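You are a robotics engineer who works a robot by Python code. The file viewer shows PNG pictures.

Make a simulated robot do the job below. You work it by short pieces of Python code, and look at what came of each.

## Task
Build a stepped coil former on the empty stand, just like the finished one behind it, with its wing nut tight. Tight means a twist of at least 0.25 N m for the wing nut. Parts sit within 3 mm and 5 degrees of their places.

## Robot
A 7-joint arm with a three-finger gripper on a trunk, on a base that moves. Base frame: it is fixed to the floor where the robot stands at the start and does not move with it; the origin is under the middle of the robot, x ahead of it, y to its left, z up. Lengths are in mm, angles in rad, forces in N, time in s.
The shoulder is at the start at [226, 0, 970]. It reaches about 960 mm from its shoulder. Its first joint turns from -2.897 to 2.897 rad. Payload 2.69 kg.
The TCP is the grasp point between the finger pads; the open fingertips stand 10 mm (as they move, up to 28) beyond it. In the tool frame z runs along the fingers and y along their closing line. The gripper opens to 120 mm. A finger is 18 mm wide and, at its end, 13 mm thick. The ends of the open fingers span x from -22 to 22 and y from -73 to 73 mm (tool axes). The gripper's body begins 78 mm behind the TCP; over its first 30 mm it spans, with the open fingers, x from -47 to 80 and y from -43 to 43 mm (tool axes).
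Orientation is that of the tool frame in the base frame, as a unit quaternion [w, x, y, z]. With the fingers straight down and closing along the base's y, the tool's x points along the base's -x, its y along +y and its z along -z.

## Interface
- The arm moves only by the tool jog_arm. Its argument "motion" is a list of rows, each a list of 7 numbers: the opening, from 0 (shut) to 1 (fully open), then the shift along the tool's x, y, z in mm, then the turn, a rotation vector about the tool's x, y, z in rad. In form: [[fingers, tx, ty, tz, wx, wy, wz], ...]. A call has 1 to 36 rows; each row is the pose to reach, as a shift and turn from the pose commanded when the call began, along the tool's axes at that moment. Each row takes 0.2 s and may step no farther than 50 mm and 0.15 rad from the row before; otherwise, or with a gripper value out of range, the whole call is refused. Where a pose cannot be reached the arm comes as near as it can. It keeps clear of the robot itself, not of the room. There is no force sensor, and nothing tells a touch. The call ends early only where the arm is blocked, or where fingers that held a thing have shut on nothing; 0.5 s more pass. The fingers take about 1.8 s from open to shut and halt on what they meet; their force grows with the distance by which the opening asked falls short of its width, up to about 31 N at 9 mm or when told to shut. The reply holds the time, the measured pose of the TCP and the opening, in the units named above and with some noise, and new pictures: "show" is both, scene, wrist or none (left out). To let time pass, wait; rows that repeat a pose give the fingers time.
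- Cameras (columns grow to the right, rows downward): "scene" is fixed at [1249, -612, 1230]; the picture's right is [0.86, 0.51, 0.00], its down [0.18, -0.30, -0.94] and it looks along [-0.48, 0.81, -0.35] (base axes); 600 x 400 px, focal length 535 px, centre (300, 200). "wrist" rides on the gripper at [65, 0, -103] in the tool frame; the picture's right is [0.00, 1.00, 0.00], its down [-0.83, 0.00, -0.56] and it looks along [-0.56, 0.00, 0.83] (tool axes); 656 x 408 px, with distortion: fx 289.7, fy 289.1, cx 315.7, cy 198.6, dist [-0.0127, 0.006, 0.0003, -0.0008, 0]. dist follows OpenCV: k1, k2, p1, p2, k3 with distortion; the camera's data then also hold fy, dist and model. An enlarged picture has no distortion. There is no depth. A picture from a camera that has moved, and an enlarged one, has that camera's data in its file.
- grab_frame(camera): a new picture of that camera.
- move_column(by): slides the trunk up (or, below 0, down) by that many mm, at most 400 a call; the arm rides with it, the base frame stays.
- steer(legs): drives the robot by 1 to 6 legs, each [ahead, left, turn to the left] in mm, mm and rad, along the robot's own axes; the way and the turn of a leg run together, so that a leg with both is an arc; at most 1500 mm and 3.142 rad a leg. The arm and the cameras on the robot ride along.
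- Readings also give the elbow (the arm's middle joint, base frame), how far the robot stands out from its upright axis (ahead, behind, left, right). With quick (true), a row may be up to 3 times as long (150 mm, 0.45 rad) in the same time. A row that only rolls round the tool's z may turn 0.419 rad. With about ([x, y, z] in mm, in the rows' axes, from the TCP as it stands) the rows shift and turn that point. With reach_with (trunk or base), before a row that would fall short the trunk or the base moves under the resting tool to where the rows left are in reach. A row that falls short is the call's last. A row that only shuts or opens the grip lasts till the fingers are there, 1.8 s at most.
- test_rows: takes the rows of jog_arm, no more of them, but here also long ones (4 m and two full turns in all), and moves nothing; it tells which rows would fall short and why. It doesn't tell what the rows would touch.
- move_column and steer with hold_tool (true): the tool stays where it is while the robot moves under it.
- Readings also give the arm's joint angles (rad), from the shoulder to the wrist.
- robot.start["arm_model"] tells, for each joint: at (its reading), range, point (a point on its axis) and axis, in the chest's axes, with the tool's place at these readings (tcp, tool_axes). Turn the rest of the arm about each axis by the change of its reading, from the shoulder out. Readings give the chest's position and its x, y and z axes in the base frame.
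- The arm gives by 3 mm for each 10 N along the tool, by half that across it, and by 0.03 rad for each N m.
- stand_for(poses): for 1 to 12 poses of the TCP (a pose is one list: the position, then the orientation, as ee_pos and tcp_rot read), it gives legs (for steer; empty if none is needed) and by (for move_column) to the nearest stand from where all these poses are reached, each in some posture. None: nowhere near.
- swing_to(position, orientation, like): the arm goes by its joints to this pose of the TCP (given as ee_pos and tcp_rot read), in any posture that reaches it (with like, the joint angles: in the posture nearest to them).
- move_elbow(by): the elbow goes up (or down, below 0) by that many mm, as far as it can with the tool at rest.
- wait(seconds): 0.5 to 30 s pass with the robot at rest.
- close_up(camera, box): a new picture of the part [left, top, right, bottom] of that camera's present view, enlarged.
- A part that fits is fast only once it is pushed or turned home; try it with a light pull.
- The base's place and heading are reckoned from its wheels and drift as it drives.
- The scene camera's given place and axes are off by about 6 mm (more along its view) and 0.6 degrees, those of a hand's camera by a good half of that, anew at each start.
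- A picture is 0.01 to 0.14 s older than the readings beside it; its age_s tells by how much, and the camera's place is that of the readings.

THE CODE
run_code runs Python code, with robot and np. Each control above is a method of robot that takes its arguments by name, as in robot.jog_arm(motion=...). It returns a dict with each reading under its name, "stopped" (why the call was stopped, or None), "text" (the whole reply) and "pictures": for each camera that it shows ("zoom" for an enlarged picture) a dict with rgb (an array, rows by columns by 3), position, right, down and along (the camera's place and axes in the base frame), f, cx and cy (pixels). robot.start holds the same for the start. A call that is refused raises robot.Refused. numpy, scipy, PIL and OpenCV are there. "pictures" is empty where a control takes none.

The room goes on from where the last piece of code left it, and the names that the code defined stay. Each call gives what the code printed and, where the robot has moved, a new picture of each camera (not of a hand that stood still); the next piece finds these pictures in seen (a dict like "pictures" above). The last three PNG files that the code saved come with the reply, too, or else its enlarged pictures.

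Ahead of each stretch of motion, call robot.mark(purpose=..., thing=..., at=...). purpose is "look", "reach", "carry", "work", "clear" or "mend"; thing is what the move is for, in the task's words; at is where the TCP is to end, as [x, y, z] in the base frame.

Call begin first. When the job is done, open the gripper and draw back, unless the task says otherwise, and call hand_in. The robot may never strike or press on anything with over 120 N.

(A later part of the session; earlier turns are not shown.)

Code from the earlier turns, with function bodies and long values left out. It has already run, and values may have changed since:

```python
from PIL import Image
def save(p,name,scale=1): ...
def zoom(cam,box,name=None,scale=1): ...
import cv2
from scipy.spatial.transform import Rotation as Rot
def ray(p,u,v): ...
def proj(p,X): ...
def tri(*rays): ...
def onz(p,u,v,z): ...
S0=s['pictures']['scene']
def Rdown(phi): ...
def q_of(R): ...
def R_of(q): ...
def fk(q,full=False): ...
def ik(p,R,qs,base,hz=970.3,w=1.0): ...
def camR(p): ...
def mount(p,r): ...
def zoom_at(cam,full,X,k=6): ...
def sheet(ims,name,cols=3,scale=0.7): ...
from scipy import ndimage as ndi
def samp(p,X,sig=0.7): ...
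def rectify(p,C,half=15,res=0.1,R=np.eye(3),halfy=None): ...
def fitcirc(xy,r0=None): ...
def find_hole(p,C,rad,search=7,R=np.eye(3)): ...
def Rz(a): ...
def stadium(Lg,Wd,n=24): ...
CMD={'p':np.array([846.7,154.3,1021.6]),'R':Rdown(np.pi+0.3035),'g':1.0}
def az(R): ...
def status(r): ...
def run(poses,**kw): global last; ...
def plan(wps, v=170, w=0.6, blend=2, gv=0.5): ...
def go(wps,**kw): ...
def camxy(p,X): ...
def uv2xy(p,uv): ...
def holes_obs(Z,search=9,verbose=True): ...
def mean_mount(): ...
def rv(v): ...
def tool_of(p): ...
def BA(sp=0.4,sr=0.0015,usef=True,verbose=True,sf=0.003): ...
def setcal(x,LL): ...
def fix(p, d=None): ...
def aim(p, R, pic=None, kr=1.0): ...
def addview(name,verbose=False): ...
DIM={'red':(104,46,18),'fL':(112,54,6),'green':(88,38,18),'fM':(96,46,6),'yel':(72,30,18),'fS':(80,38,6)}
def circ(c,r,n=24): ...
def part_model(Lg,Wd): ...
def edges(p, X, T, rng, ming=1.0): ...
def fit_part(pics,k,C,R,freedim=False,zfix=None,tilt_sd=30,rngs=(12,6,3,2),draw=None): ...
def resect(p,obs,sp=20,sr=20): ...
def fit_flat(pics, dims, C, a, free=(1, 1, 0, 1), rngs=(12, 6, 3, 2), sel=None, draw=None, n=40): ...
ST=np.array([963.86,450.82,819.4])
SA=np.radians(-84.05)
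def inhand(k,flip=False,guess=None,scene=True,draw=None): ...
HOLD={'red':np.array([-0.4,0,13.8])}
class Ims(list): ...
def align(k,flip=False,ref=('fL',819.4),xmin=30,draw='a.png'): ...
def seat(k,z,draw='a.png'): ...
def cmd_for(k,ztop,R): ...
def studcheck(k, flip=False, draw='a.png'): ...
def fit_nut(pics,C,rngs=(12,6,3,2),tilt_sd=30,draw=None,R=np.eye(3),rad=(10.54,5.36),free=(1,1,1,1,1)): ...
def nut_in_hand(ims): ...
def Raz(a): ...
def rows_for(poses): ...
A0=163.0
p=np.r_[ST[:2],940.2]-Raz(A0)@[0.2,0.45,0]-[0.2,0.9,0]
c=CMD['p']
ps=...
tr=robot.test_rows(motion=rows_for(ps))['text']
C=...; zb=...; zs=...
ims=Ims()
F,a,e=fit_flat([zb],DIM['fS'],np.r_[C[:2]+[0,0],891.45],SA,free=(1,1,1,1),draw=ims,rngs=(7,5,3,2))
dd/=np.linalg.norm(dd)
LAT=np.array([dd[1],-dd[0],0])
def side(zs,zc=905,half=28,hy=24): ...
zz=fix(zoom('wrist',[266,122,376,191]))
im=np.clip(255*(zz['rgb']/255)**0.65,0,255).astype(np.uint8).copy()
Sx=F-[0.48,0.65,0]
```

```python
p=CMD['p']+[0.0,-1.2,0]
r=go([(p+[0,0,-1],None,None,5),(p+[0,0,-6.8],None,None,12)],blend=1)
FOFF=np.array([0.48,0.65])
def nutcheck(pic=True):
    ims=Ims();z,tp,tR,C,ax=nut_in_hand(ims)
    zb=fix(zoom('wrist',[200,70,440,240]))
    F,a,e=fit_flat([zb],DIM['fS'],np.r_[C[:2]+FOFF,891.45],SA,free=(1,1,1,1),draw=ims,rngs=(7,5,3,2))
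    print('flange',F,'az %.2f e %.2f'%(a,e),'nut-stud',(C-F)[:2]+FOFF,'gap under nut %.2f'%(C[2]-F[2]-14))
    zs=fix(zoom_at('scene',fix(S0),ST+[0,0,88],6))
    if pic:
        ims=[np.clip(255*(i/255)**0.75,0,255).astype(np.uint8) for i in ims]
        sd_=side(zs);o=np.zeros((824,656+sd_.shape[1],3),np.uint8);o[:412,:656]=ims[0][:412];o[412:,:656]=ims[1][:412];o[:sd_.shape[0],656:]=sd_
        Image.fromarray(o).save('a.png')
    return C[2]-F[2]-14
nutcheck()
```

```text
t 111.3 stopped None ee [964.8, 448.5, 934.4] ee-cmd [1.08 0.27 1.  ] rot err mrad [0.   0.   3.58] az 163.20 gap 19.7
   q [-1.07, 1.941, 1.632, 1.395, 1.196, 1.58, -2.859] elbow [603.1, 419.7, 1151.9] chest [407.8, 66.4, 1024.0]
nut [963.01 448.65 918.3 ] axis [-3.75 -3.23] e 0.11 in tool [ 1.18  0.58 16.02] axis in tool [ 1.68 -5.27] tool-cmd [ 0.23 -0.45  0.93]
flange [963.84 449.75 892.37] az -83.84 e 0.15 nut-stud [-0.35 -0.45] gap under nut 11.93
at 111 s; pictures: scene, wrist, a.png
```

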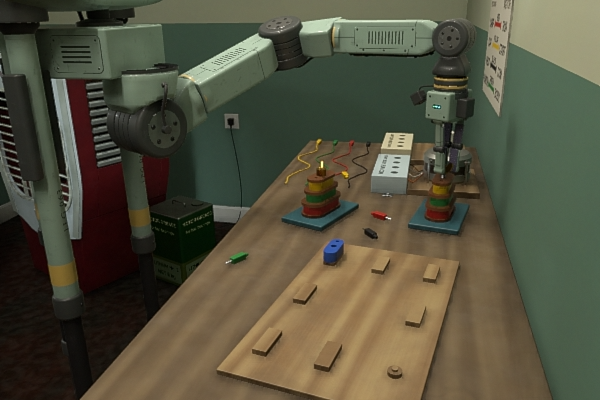

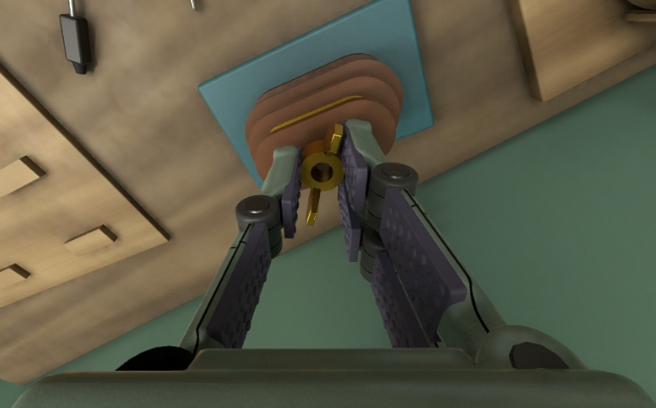

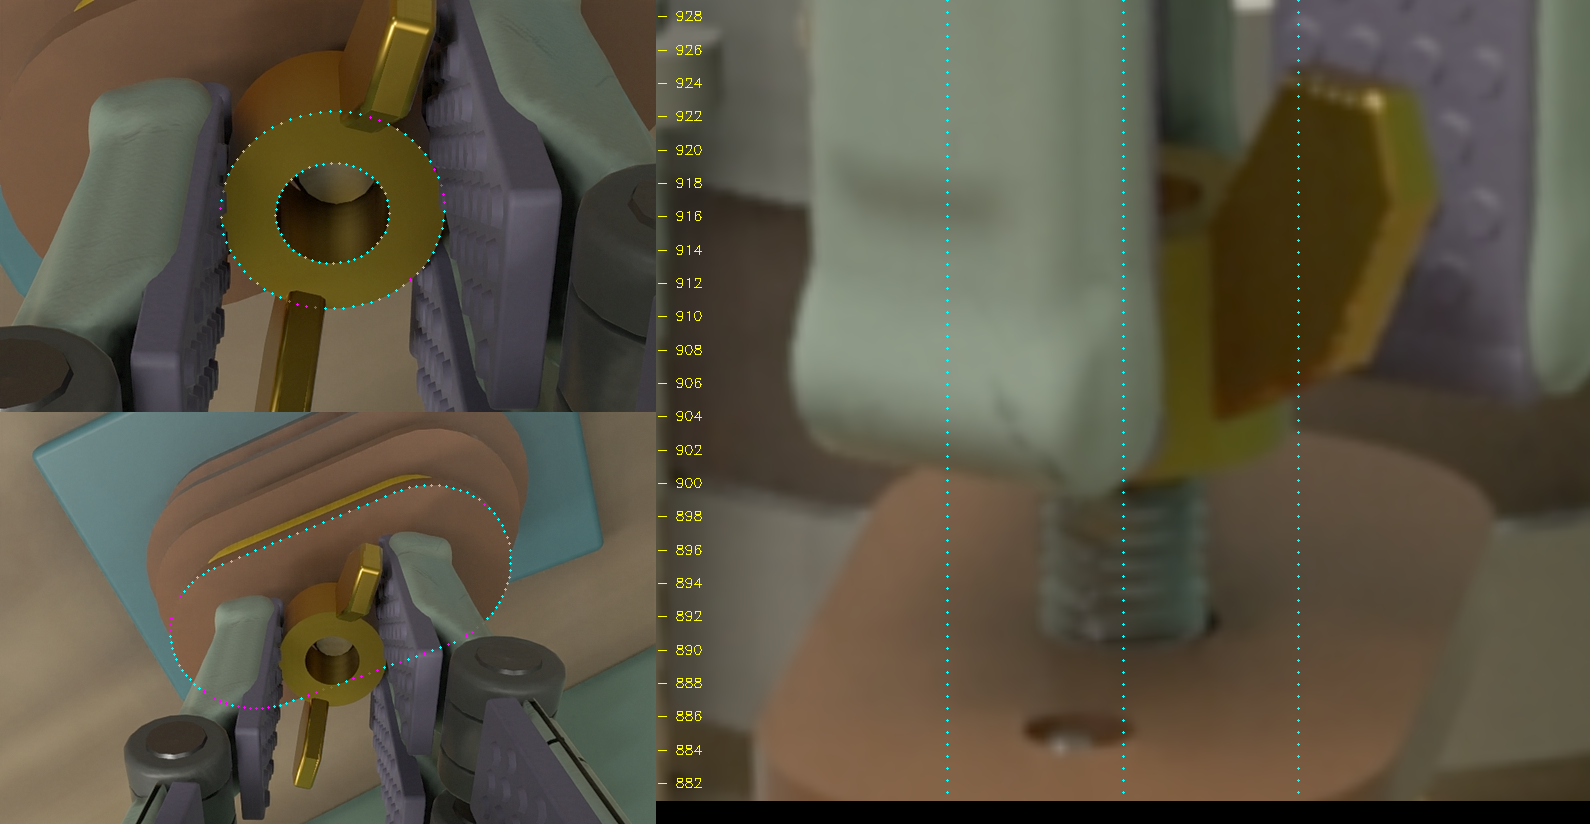

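```python
NOFF=np.array([0.2,0.45,0])
AXY=(CMD['p']+Raz(A0)@NOFF)[:2]+[0.25,0.3];print(AXY)
def npose(a,z,g): return (np.r_[AXY,z]-Raz(a)@NOFF,Raz(a),g/120)
robot.mark(purpose='work',thing='wing nut',at=[float(AXY[0]),float(AXY[1]),921.5])
z0=CMD['p'][2]
ps=[npose(A0,z0-1.0,10),npose(A0-3,z0-2.0,10)]+[npose(a,z0-2.0-0.7*(A0-a)/157,10) for a in np.linspace(A0-3,6,20)[1:]]
r=run(ps);AZ=6.
g1=nutcheck()
```

```text
[963.91 449.02]
t 115.9 stopped None ee [964.1, 450.0, 929.9] ee-cmd [ 0.44  0.55 -0.8 ] rot err mrad [-0.1   2.   -0.71] az 5.96 gap 19.7
   q [-1.066, 1.787, 1.454, 1.393, 1.377, 1.723, -0.155] elbow [607.4, 433.6, 1104.1] chest [409.1, 67.0, 1024.7]
nut [964.97 450.   915.05] axis [7.77 3.94] e 0.12 in tool [ 1.12  0.57 16.14] axis in tool [ 7.75 -4.92] tool-cmd [0.15 0.98 0.49]
flange [964.77 450.48 891.83] az -83.92 e 0.13 nut-stud [0.68 0.17] gap under nut 9.22
at 116 s; pictures: scene, wrist, a.png
```

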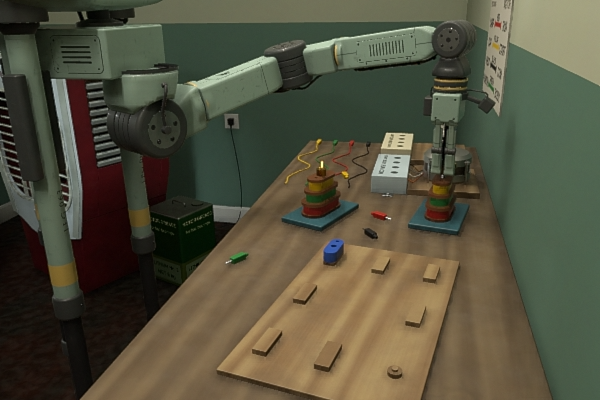

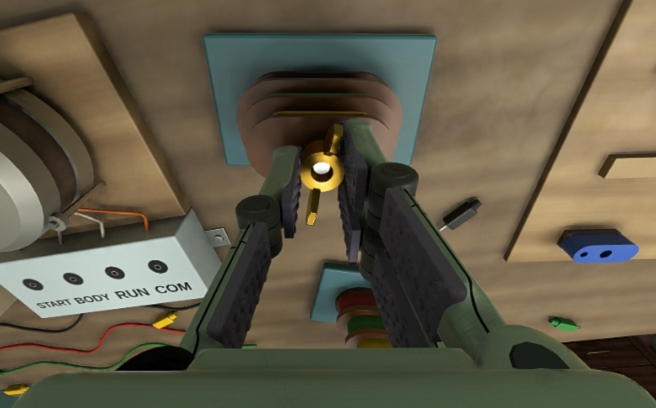

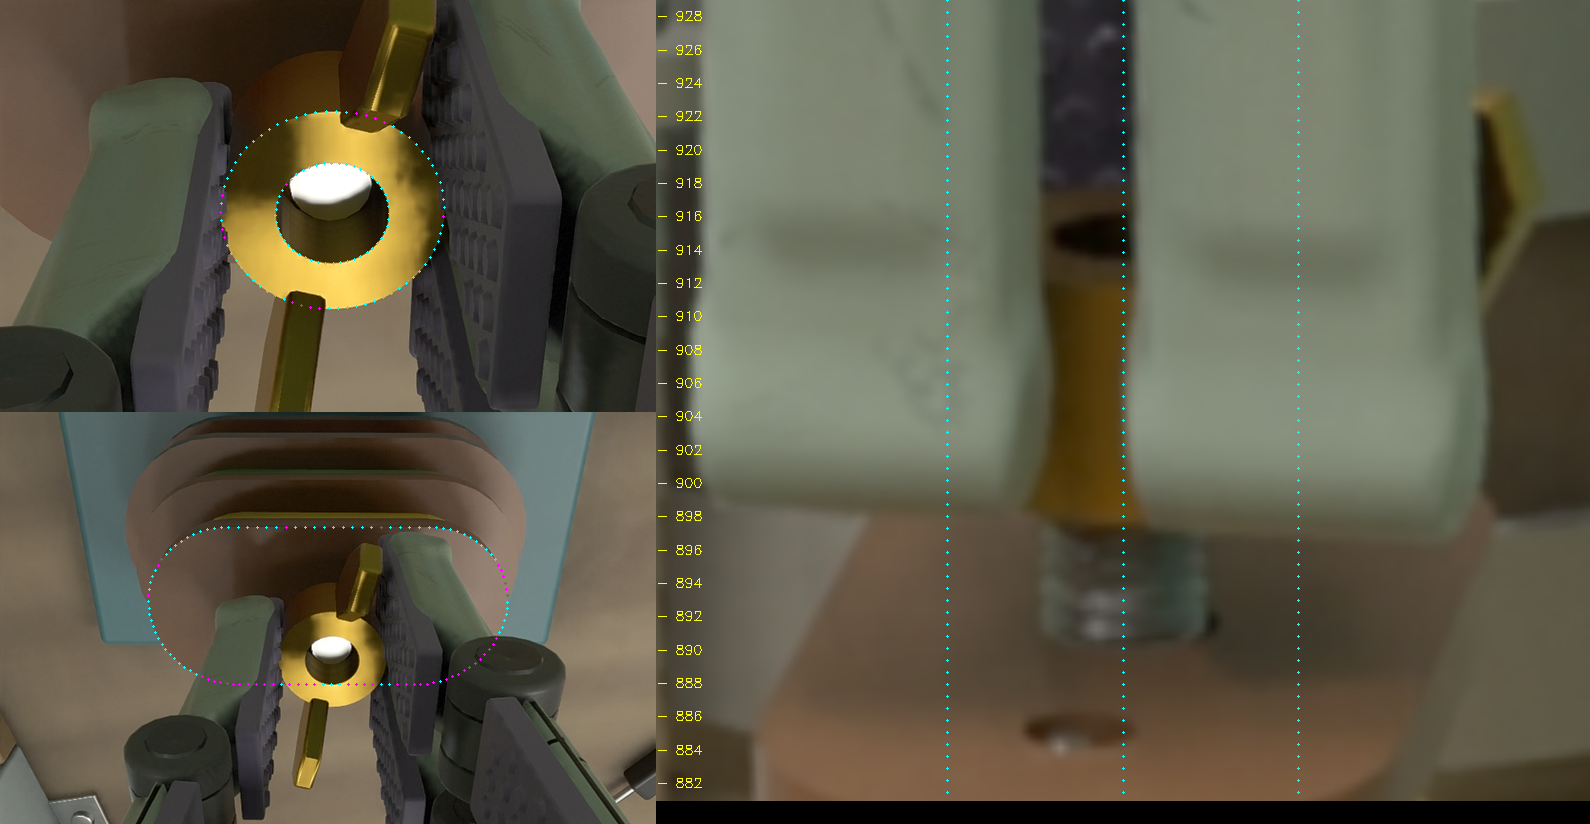

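```python
AXY=AXY+[-0.2,0]
r=go([(npose(AZ,CMD['p'][2]-4,10)[0],None,None,10)],blend=1)
g1=nutcheck()
```

```text
t 116.7 stopped None ee [963.2, 450.6, 928.4] ee-cmd [-0.26  1.15  1.7 ] rot err mrad [ 0.1  -2.    3.28] az 6.19 gap 19.7
   q [-1.07, 1.784, 1.457, 1.401, 1.381, 1.717, -0.162] elbow [605.5, 434.6, 1106.3] chest [409.1, 67.1, 1024.7]
nut [964.52 449.5  912.18] axis [5.62 0.39] e 0.13 in tool [ 1.09  0.59 16.28] axis in tool [ 5.64 -2.27] tool-cmd [-0.09  0.48  1.76]
flange [964.96 449.99 892.46] az -83.57 e 0.16 nut-stud [0.04 0.16] gap under nut 5.72
at 117 s; pictures: scene, wrist, a.png
```

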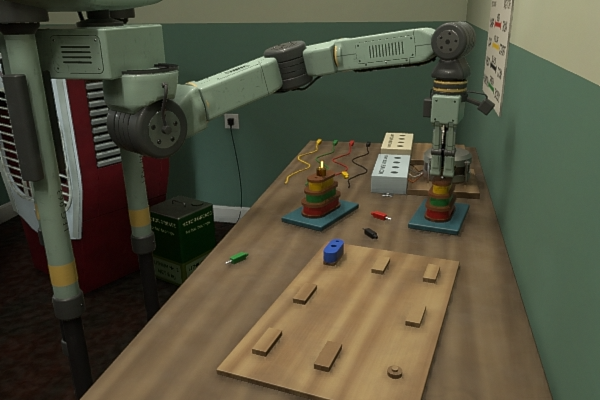

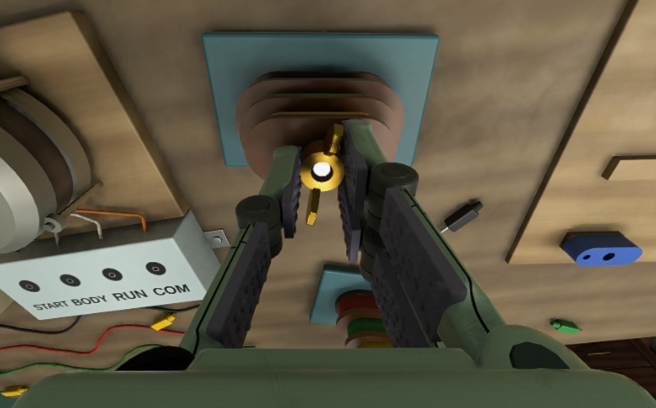

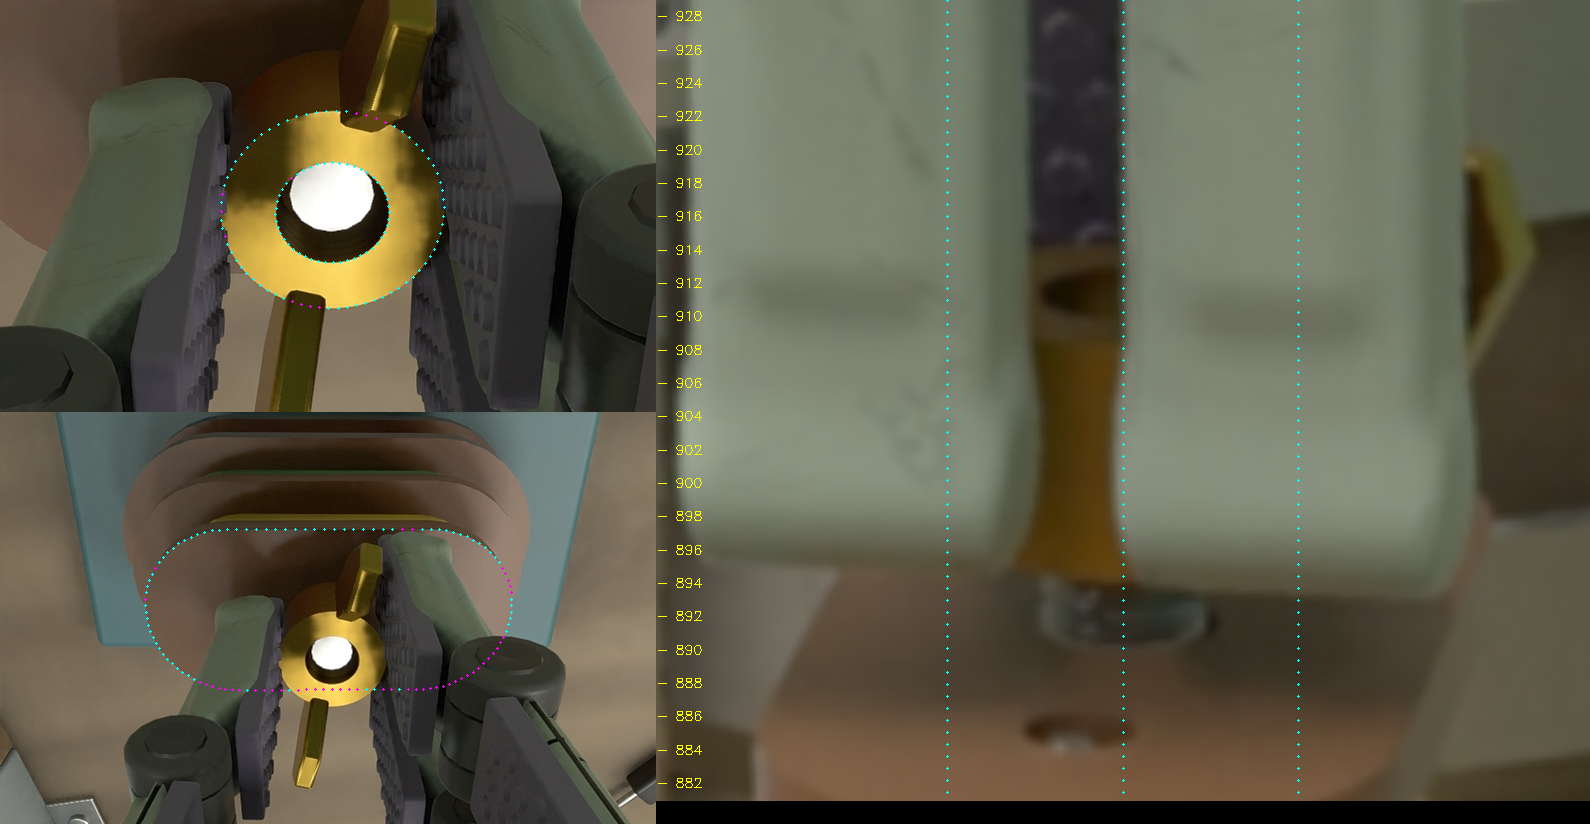

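```python
r=go([(npose(AZ,CMD['p'][2]-2.5,10)[0],None,None,10)],blend=1)
g1=nutcheck()
```

```text
t 117.5 stopped None ee [963.2, 450.6, 928.4] ee-cmd [-0.26  1.15  4.2 ] rot err mrad [ 0.1  -2.    3.28] az 6.19 gap 19.7
   q [-1.07, 1.782, 1.457, 1.401, 1.381, 1.716, -0.162] elbow [605.5, 434.6, 1106.3] chest [408.8, 66.9, 1024.8]
nut [964.52 449.54 912.11] axis [6.79 0.71] e 0.14 in tool [ 1.07  0.58 16.33] axis in tool [ 7.1  -2.66] tool-cmd [-0.07  0.51  4.25]
flange [965.   450.04 892.47] az -83.58 e 0.18 nut-stud [0.   0.15] gap under nut 5.64
at 118 s; pictures: scene, wrist, a.png
```

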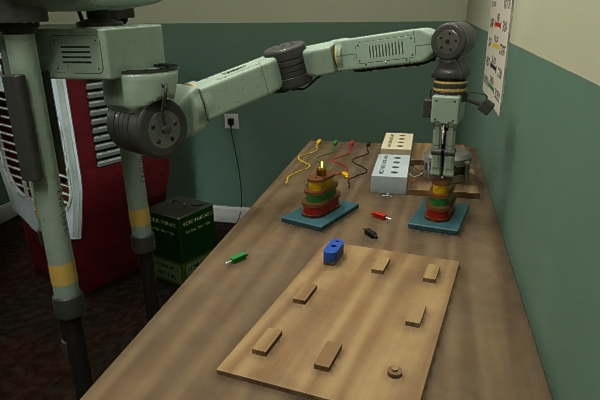

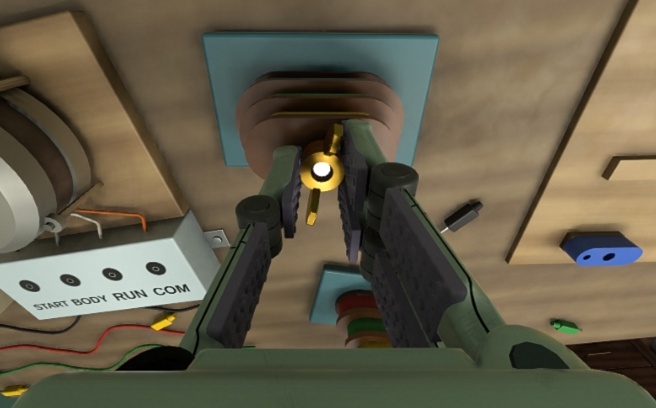

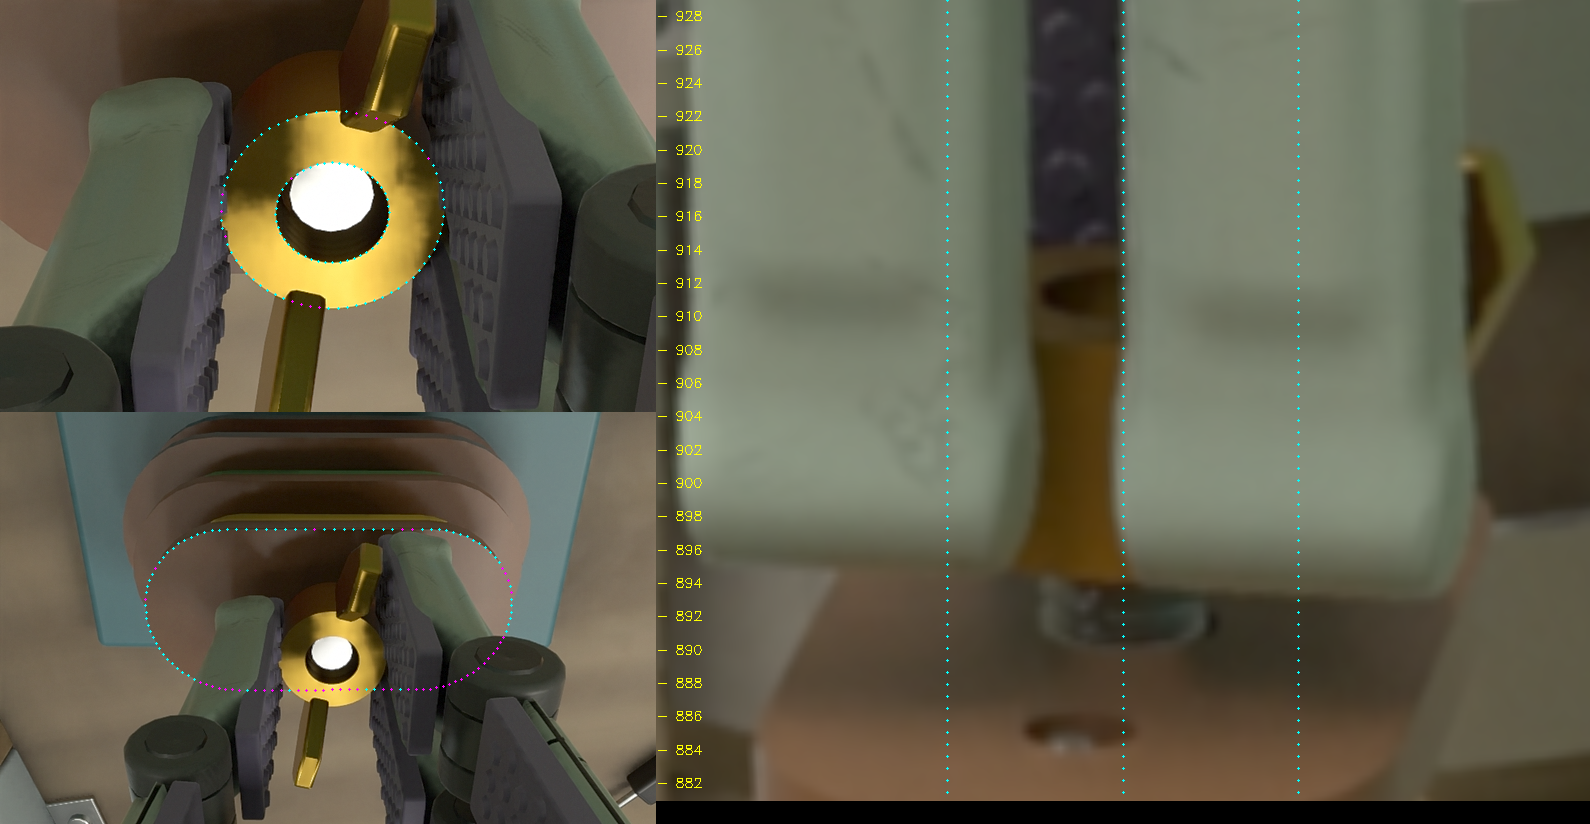

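```python
def turn(a1,z1,g,step=0.147):
    global AZ
    nrow=int(np.ceil(abs(np.radians(a1-AZ))/step));z0=CMD['p'][2]
    return [npose(AZ+(a1-AZ)*i/nrow,z0+(z1-z0)*i/nrow,g) for i in range(1,nrow+1)]
ps=turn(-168,924.6,10);tr=robot.test_rows(motion=rows_for(ps))['text'];print(tr)
if tr.startswith('every'):
    r=run(ps);AZ=-168.
    g1=nutcheck()
```

```text
every row is in reach
t 122.1 stopped None ee [964.0, 449.5, 928.1] ee-cmd [0.   0.88 3.5 ] rot err mrad [1.78 2.2  3.04] az -167.83 gap 19.7
   q [-1.058, 1.723, 1.391, 1.398, 1.45, 1.773, 2.866] elbow [611.1, 437.7, 1085.8] chest [408.9, 66.9, 1024.5]
nut [963.99 449.04 911.06] axis [-1.09  1.72] e 0.12 in tool [ 1.01  0.68 15.99] axis in tool [0.84 1.15] tool-cmd [ 1.12 -0.01  2.45]
flange [964.42 449.56 891.89] az -83.70 e 0.20 nut-stud [0.05 0.13] gap under nut 5.18
at 122 s; pictures: scene, wrist, a.png
```

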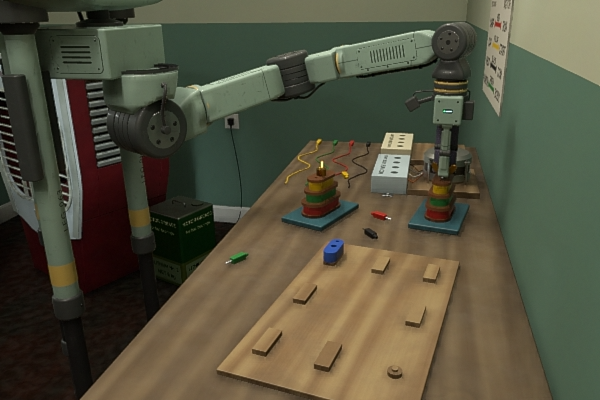

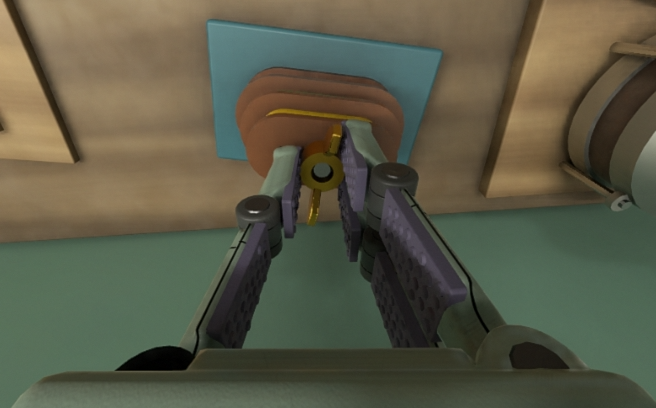

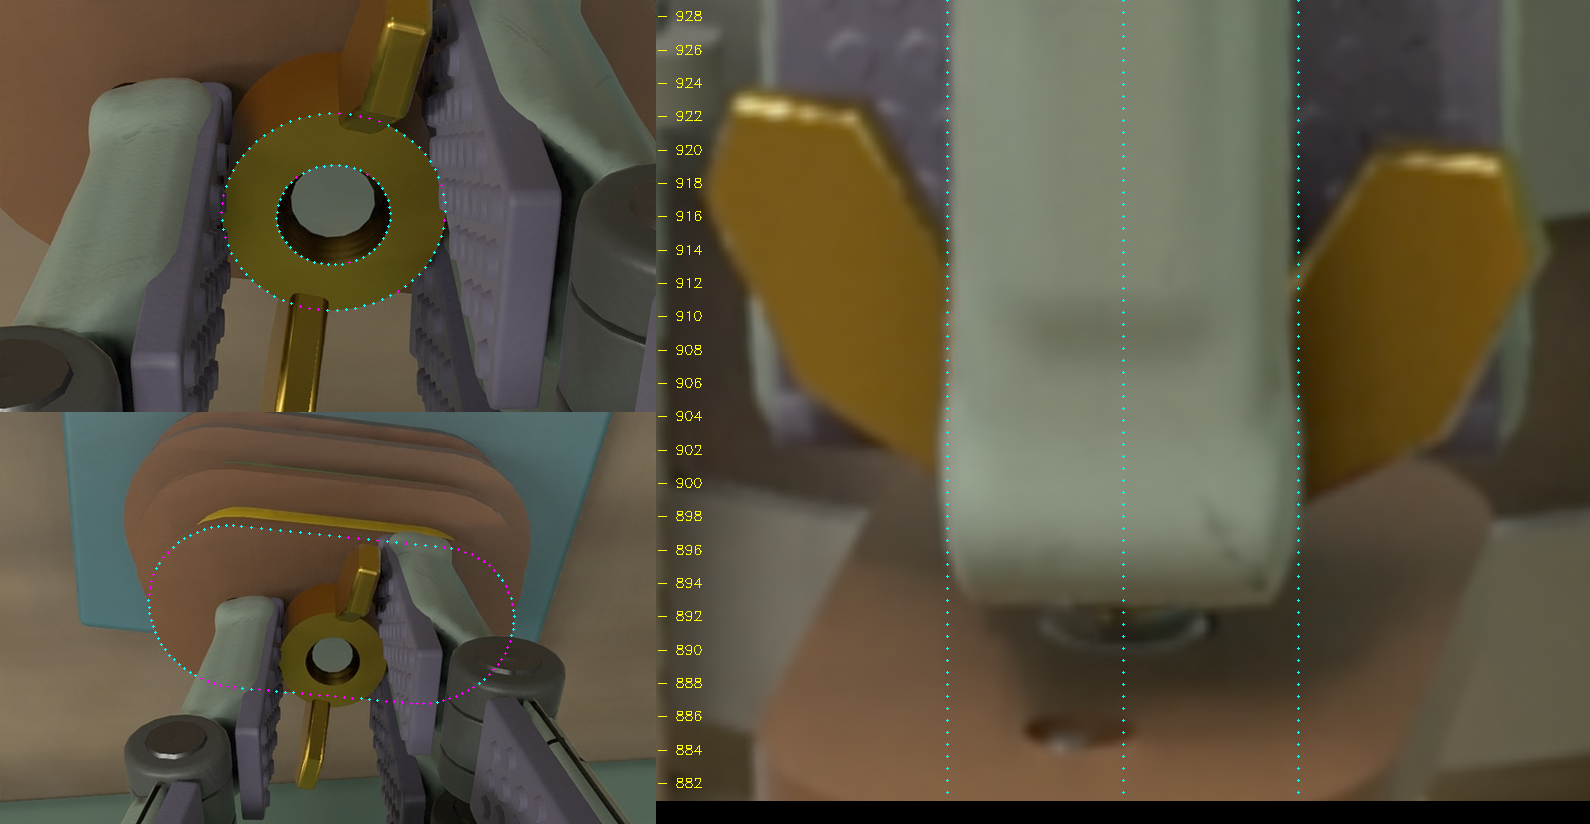

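```python
AXY=np.array([963.7,448.9])
def roll(p,a0,a1,g,step=0.36):
    tot=abs(np.radians(a1-a0));nrow=int(np.ceil(tot/step+1));w=np.r_[0.5,np.ones(nrow-2),0.5];sfrac=np.cumsum(w)/w.sum()
    return [(p,Raz(a0+(a1-a0)*f),g/120) for f in sfrac]
def rewind(a1,z):
    global AZ
    p=np.r_[AXY,z]
    ps=[(p,Raz(AZ),CMD['g']),(p,Raz(AZ),62/120)]+roll(p,AZ,a1,62)
    tr=robot.test_rows(motion=rows_for(ps))['text'];assert tr.startswith('every'),tr
    r=run(ps);AZ=a1;return r
r=rewind(163.,927.2)
g1=nutcheck()
```

```text
t 127.0 stopped None ee [964.8, 450.1, 927.5] ee-cmd [1.1 1.2 0.3] rot err mrad [ 1.98 -0.3   7.82] az 163.45 gap 62.1
   q [-1.063, 1.995, 1.714, 1.4, 1.129, 1.515, -2.838] elbow [605.8, 412.4, 1169.0] chest [409.2, 67.0, 1025.0]
nut [963.37 448.76 911.3 ] axis [0.67 0.79] e 0.12 in tool [ 0.49  0.27 16.14] axis in tool [3.03 1.11] tool-cmd [ 0.12 -0.56  0.24]
flange [963.84 449.3  891.92] az -83.61 e 0.14 nut-stud [0.01 0.11] gap under nut 5.38
at 127 s; pictures: scene, wrist, a.png
```

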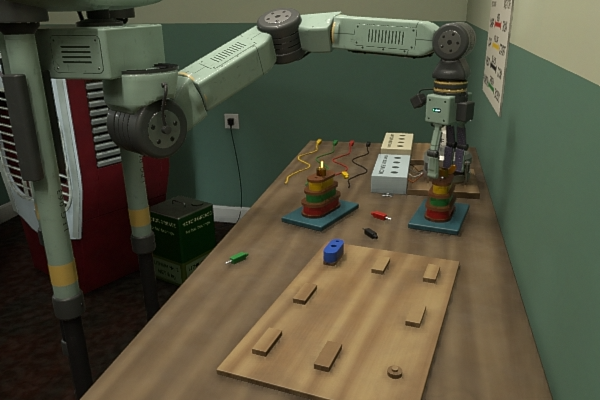

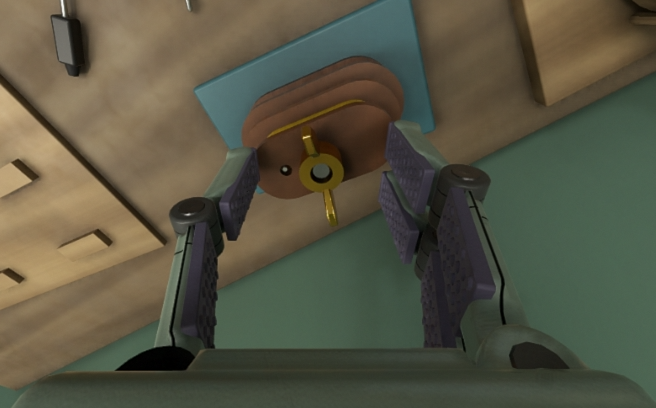

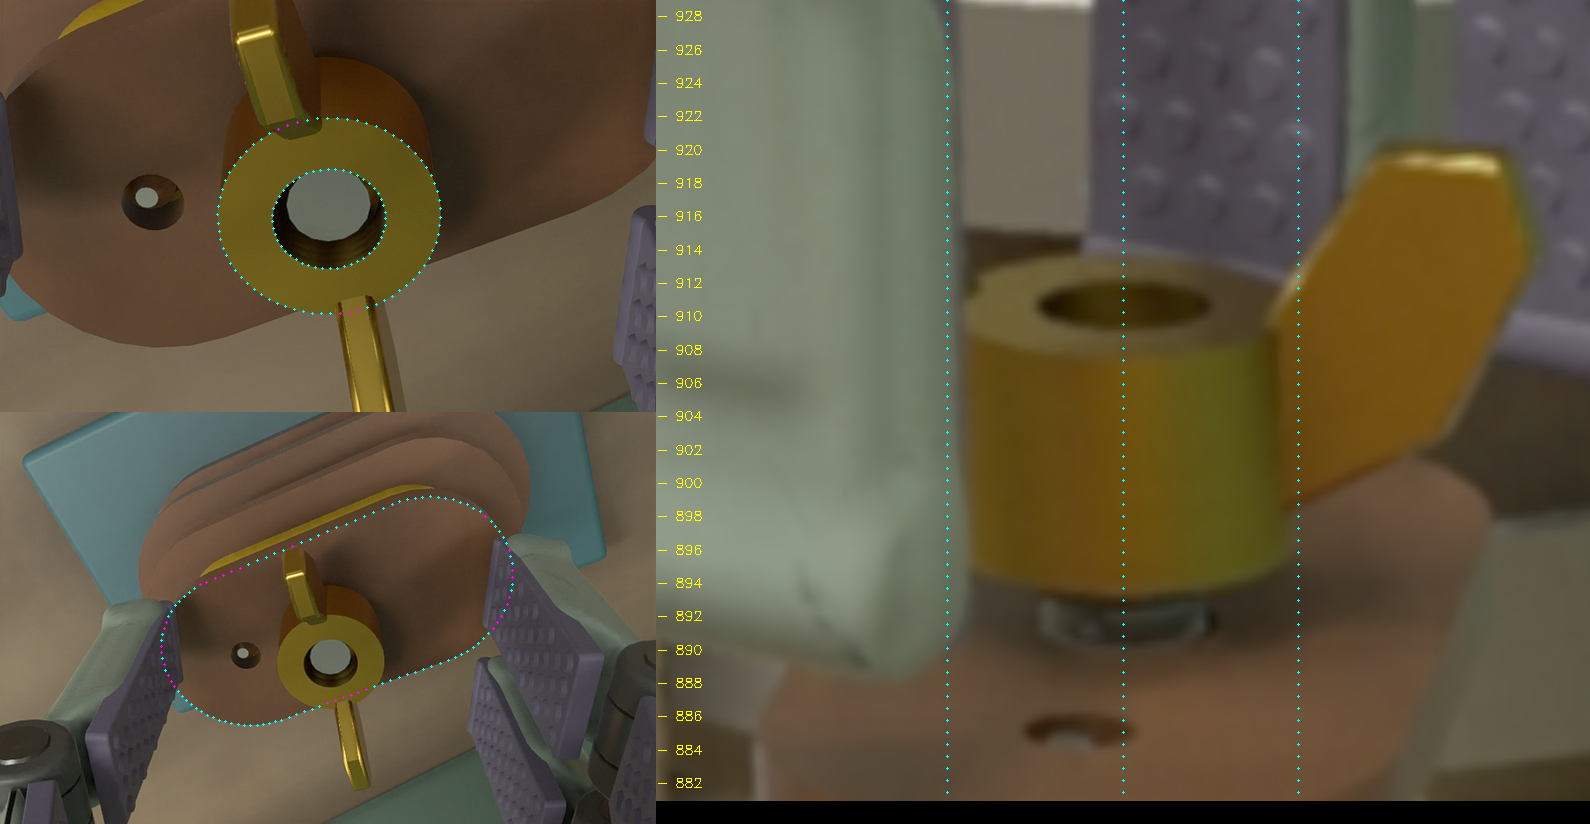

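```python
def wing_az():
    z=zoom('wrist',[236,110,406,236]);tp,tR=tool_of(z);z=fix(z);C=tp+tR@HOLD['nut']
    A=np.radians(np.arange(-45,45,0.25)+az(tR));best=[]
    for a in A:
        u=np.array([np.cos(a),np.sin(a),0]);v=np.array([-u[1],u[0],0])
        X=np.array([C+[0,0,10.9]+sg*r_*u+w*v for sg in (1,-1) for r_ in np.linspace(17,23,7) for w in np.linspace(-1.8,1.8,9)])
        c=samp(z,X);best.append(np.mean((c[:,1]-c[:,2])/(c.sum(1)+60)))
    a=np.degrees(A[np.argmax(ndi.gaussian_filter1d(best,3))]);print('wing az %.1f, lead over hand %.1f'%(a,az(tR)-a));return az(tR)-a
def stroke(a1,step=0.28):
    global AZ
    p=CMD['p'].copy()
    ps=[(p,Raz(AZ),10/120)]+roll(p,AZ,a1,10,step)
    tr=robot.test_rows(motion=rows_for(ps))['text'];assert tr.startswith('every'),tr
    r=run(ps);AZ=a1;return r
wing_az()
r=stroke(-168.)
g1=nutcheck();wing_az()
```

```text
wing az 179.0, lead over hand -15.8
t 132.9 stopped None ee [964.7, 450.0, 926.4] ee-cmd [ 1.   1.1 -0.8] rot err mrad [-2.2   1.78 -1.15] az -168.07 gap 19.4
   q [-1.061, 1.74, 1.412, 1.398, 1.426, 1.756, 2.873] elbow [611.2, 436.9, 1090.6] chest [409.4, 67.1, 1024.8]
nut [963.04 450.44 911.05] axis [-0.37 -0.61] e 0.11 in tool [ 0.46  0.5  16.32] axis in tool [ 3.59 -3.54] tool-cmd [-0.07  1.2   0.16]
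flange [963.43 450.98 893.19] az -83.44 e 0.17 nut-stud [0.09 0.11] gap under nut 3.86
wing az -151.8, lead over hand -16.2
at 133 s; pictures: scene, wrist, a.png
```

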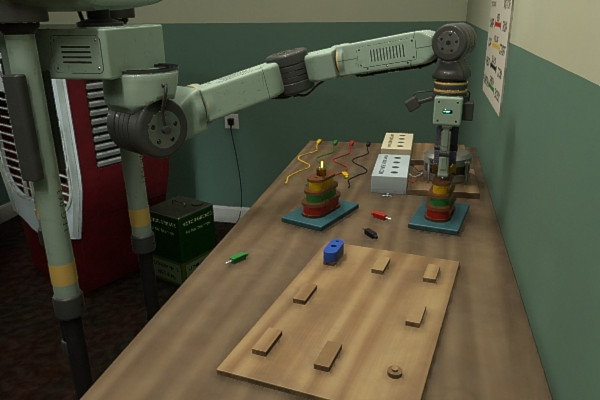

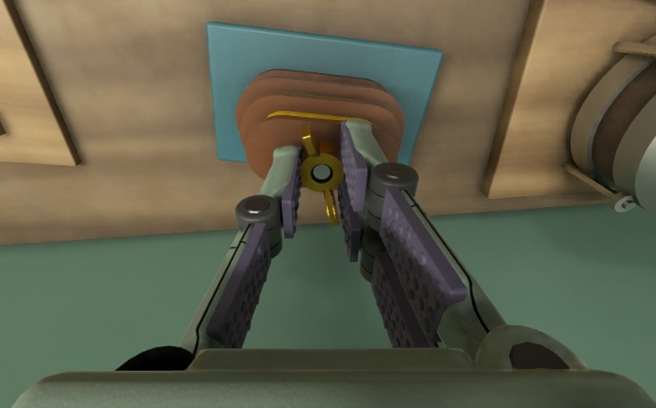

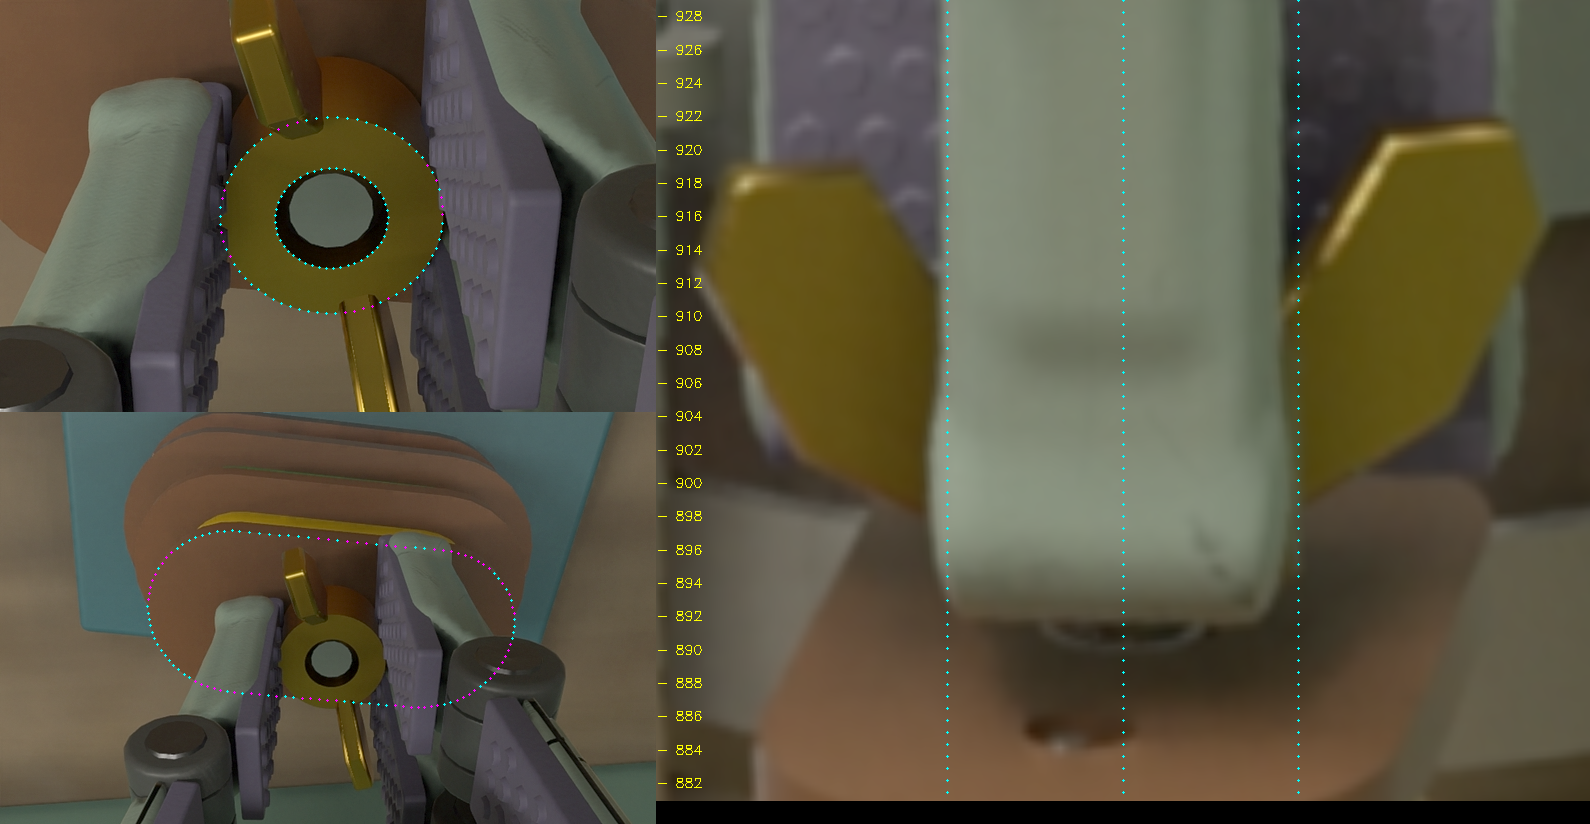

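```python
r=rewind(42.,926.0)
g1=nutcheck(False);ld=wing_az()
assert abs(ld)<18 and np.hypot(*(HOLD['nut'][:2]-[0.9,0.4]))<2.5
r=stroke(-168.)
g1=nutcheck(False);wing_az()
r=rewind(163.,925.2)
g1=nutcheck();ld=wing_az()
assert abs(ld)<18.5 and np.hypot(*(HOLD['nut'][:2]-[0.9,0.4]))<2.5 and g1>2.2
r=stroke(-168.)
g1=nutcheck();wing_az()
```

```text
t 136.7 stopped None ee [965.1, 449.9, 926.7] ee-cmd [1.4 1.  0.7] rot err mrad [-2.58  1.15  1.6 ] az 42.09 gap 62.7
   q [-1.072, 1.92, 1.625, 1.4, 1.216, 1.58, -0.749] elbow [601.6, 422.5, 1147.0] chest [409.2, 67.1, 1024.9]
nut [963.5  450.2  908.46] axis [-0.82  3.04] e 0.12 in tool [ 0.38  0.34 16.14] axis in tool [-0.77 -1.19] tool-cmd [-0.7   1.34 -1.39]
flange [963.83 450.62 890.49] az -83.55 e 0.14 nut-stud [0.15 0.23] gap under nut 3.97
wing az 28.5, lead over hand 13.8
t 141.7 stopped None ee [963.3, 449.9, 926.1] ee-cmd [-0.4  1.   0.1] rot err mrad [-1.99 -0.21  3.04] az -167.83 gap 19.6
   q [-1.065, 1.74, 1.412, 1.403, 1.426, 1.752, 2.869] elbow [606.1, 437.1, 1091.3] chest [408.6, 66.9, 1025.1]
nut [963.95 448.93 908.44] axis [-1.35 -1.44] e 0.11 in tool [ 0.51  0.62 16.34] axis in tool [ 2.9  -4.41] tool-cmd [ 0.89 -0.42 -1.22]
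flange [964.33 449.5  891.56] az -83.52 e 0.17 nut-stud [0.1  0.08] gap under nut 2.88
wing az -181.1, lead over hand 13.2
t 146.8 stopped None ee [964.4, 449.2, 927.2] ee-cmd [0.7 0.3 2. ] rot err mrad [ 0.3   1.98 -2.36] az 162.86 gap 61.8
   q [-1.07, 1.953, 1.662, 1.401, 1.18, 1.553, -2.85] elbow [604.0, 419.0, 1156.1] chest [408.3, 66.3, 1024.1]
nut [963.72 450.64 908.92] axis [-0.02  0.67] e 0.12 in tool [ 0.67  0.93 18.43] axis in tool [1.98 0.42] tool-cmd [0.42 0.65 2.15]
flange [964.21 451.14 891.85] az -83.56 e 0.12 nut-stud [-0.01  0.14] gap under nut 3.08
wing az 178.3, lead over hand -15.5
t 152.6 stopped None ee [965.1, 449.5, 926.0] ee-cmd [1.4 0.6 0.8] rot err mrad [-3.77 -2.41  3.04] az -167.83 gap 19.6
   q [-1.063, 1.723, 1.389, 1.405, 1.445, 1.77, 2.868] elbow [607.8, 435.9, 1083.9] chest [408.5, 66.5, 1024.0]
nut [963.93 448.98 906.81] axis [-1.78 -0.24] e 0.12 in tool [ 0.4   0.53 18.98] axis in tool [-0.23 -4.88] tool-cmd [ 0.67 -0.27  0.59]
flange [964.33 449.54 891.28] az -83.64 e 0.21 nut-stud [0.08 0.1 ] gap under nut 1.52
wing az -152.2, lead over hand -15.8
at 153 s; pictures: scene, wrist, a.png
```

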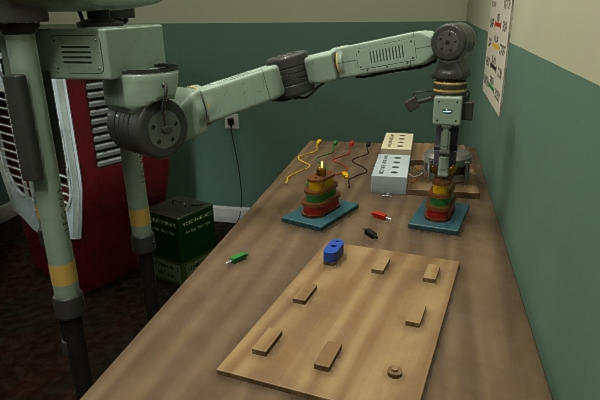

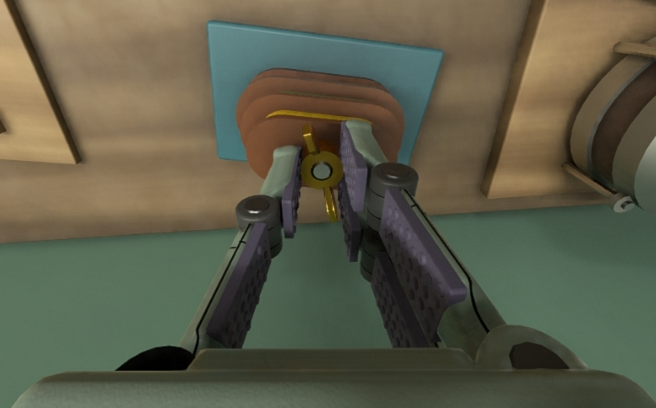

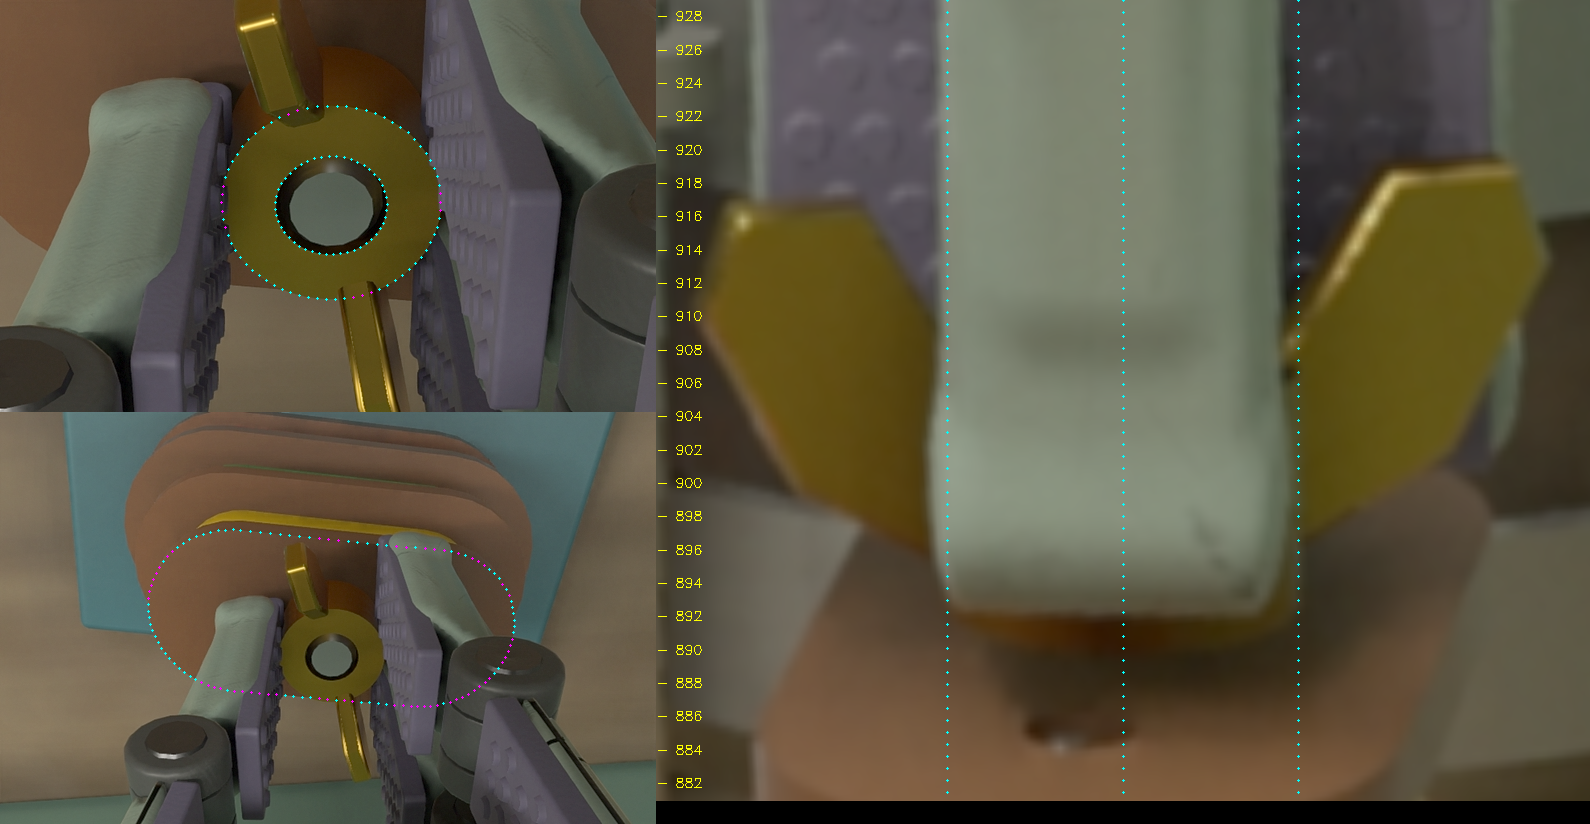

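```python
r=rewind(42.,923.4)
g1=nutcheck(False);ld=wing_az()
assert abs(ld)<18 and np.hypot(*(HOLD['nut'][:2]-[0.9,0.4]))<2.5 and HOLD['nut'][2]>15
r=stroke(-168.,0.25)
g1=nutcheck();ld=wing_az()
assert ld>10
r=rewind(163.,922.6)
g1=nutcheck();ld=wing_az()
```

```text
t 156.9 stopped None ee [963.6, 449.1, 923.3] ee-cmd [-0.1  0.2 -0.1] rot err mrad [ 2.3   5.17 -0.99] az 41.94 gap 61.5
   q [-1.073, 1.887, 1.587, 1.405, 1.258, 1.609, -0.761] elbow [606.5, 427.0, 1137.1] chest [408.3, 66.3, 1024.0]
nut [963.57 451.1  907.23] axis [-0.37  1.36] e 0.13 in tool [ 1.36  0.05 17.1 ] axis in tool [-0.42 -5.57] tool-cmd [-1.11  1.28  0.93]
flange [963.86 451.53 891.43] az -83.55 e 0.14 nut-stud [0.19 0.22] gap under nut 1.80
wing az 28.0, lead over hand 14.0
t 161.5 stopped None ee [964.7, 450.7, 922.9] ee-cmd [ 1.   1.8 -0.5] rot err mrad [-1.99 -0.21 -7.12] az -168.41 gap 20.0
   q [-1.063, 1.728, 1.403, 1.405, 1.44, 1.759, 2.875] elbow [611.7, 437.9, 1088.5] chest [408.5, 66.2, 1024.0]
nut [963.67 449.78 906.96] axis [-0.96  0.14] e 0.11 in tool [ 0.86  0.75 17.03] axis in tool [ 0.52 -1.67] tool-cmd [0.95 0.35 0.59]
flange [964.15 450.36 892.25] az -83.82 e 0.18 nut-stud [0.01 0.07] gap under nut 0.71
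wing az -179.2, lead over hand 10.8
t 166.5 stopped None ee [963.0, 449.1, 922.2] ee-cmd [-0.7  0.2 -0.4] rot err mrad [0.   0.   5.55] az 163.32 gap 62.1
   q [-1.065, 1.991, 1.721, 1.407, 1.129, 1.503, -2.841] elbow [607.0, 415.6, 1167.8] chest [409.2, 67.0, 1025.3]
nut [962.87 448.3  905.6 ] axis [-0.2   2.07] e 0.12 in tool [ 0.67  0.66 16.18] axis in tool [ 2.04 -0.97] tool-cmd [-0.34 -1.38 -0.82]
flange [963.4  448.75 890.64] az -83.34 e 0.16 nut-stud [-0.05  0.21] gap under nut 0.95
wing az 180.6, lead over hand -17.2
at 166 s; pictures: scene, wrist, a.png
```

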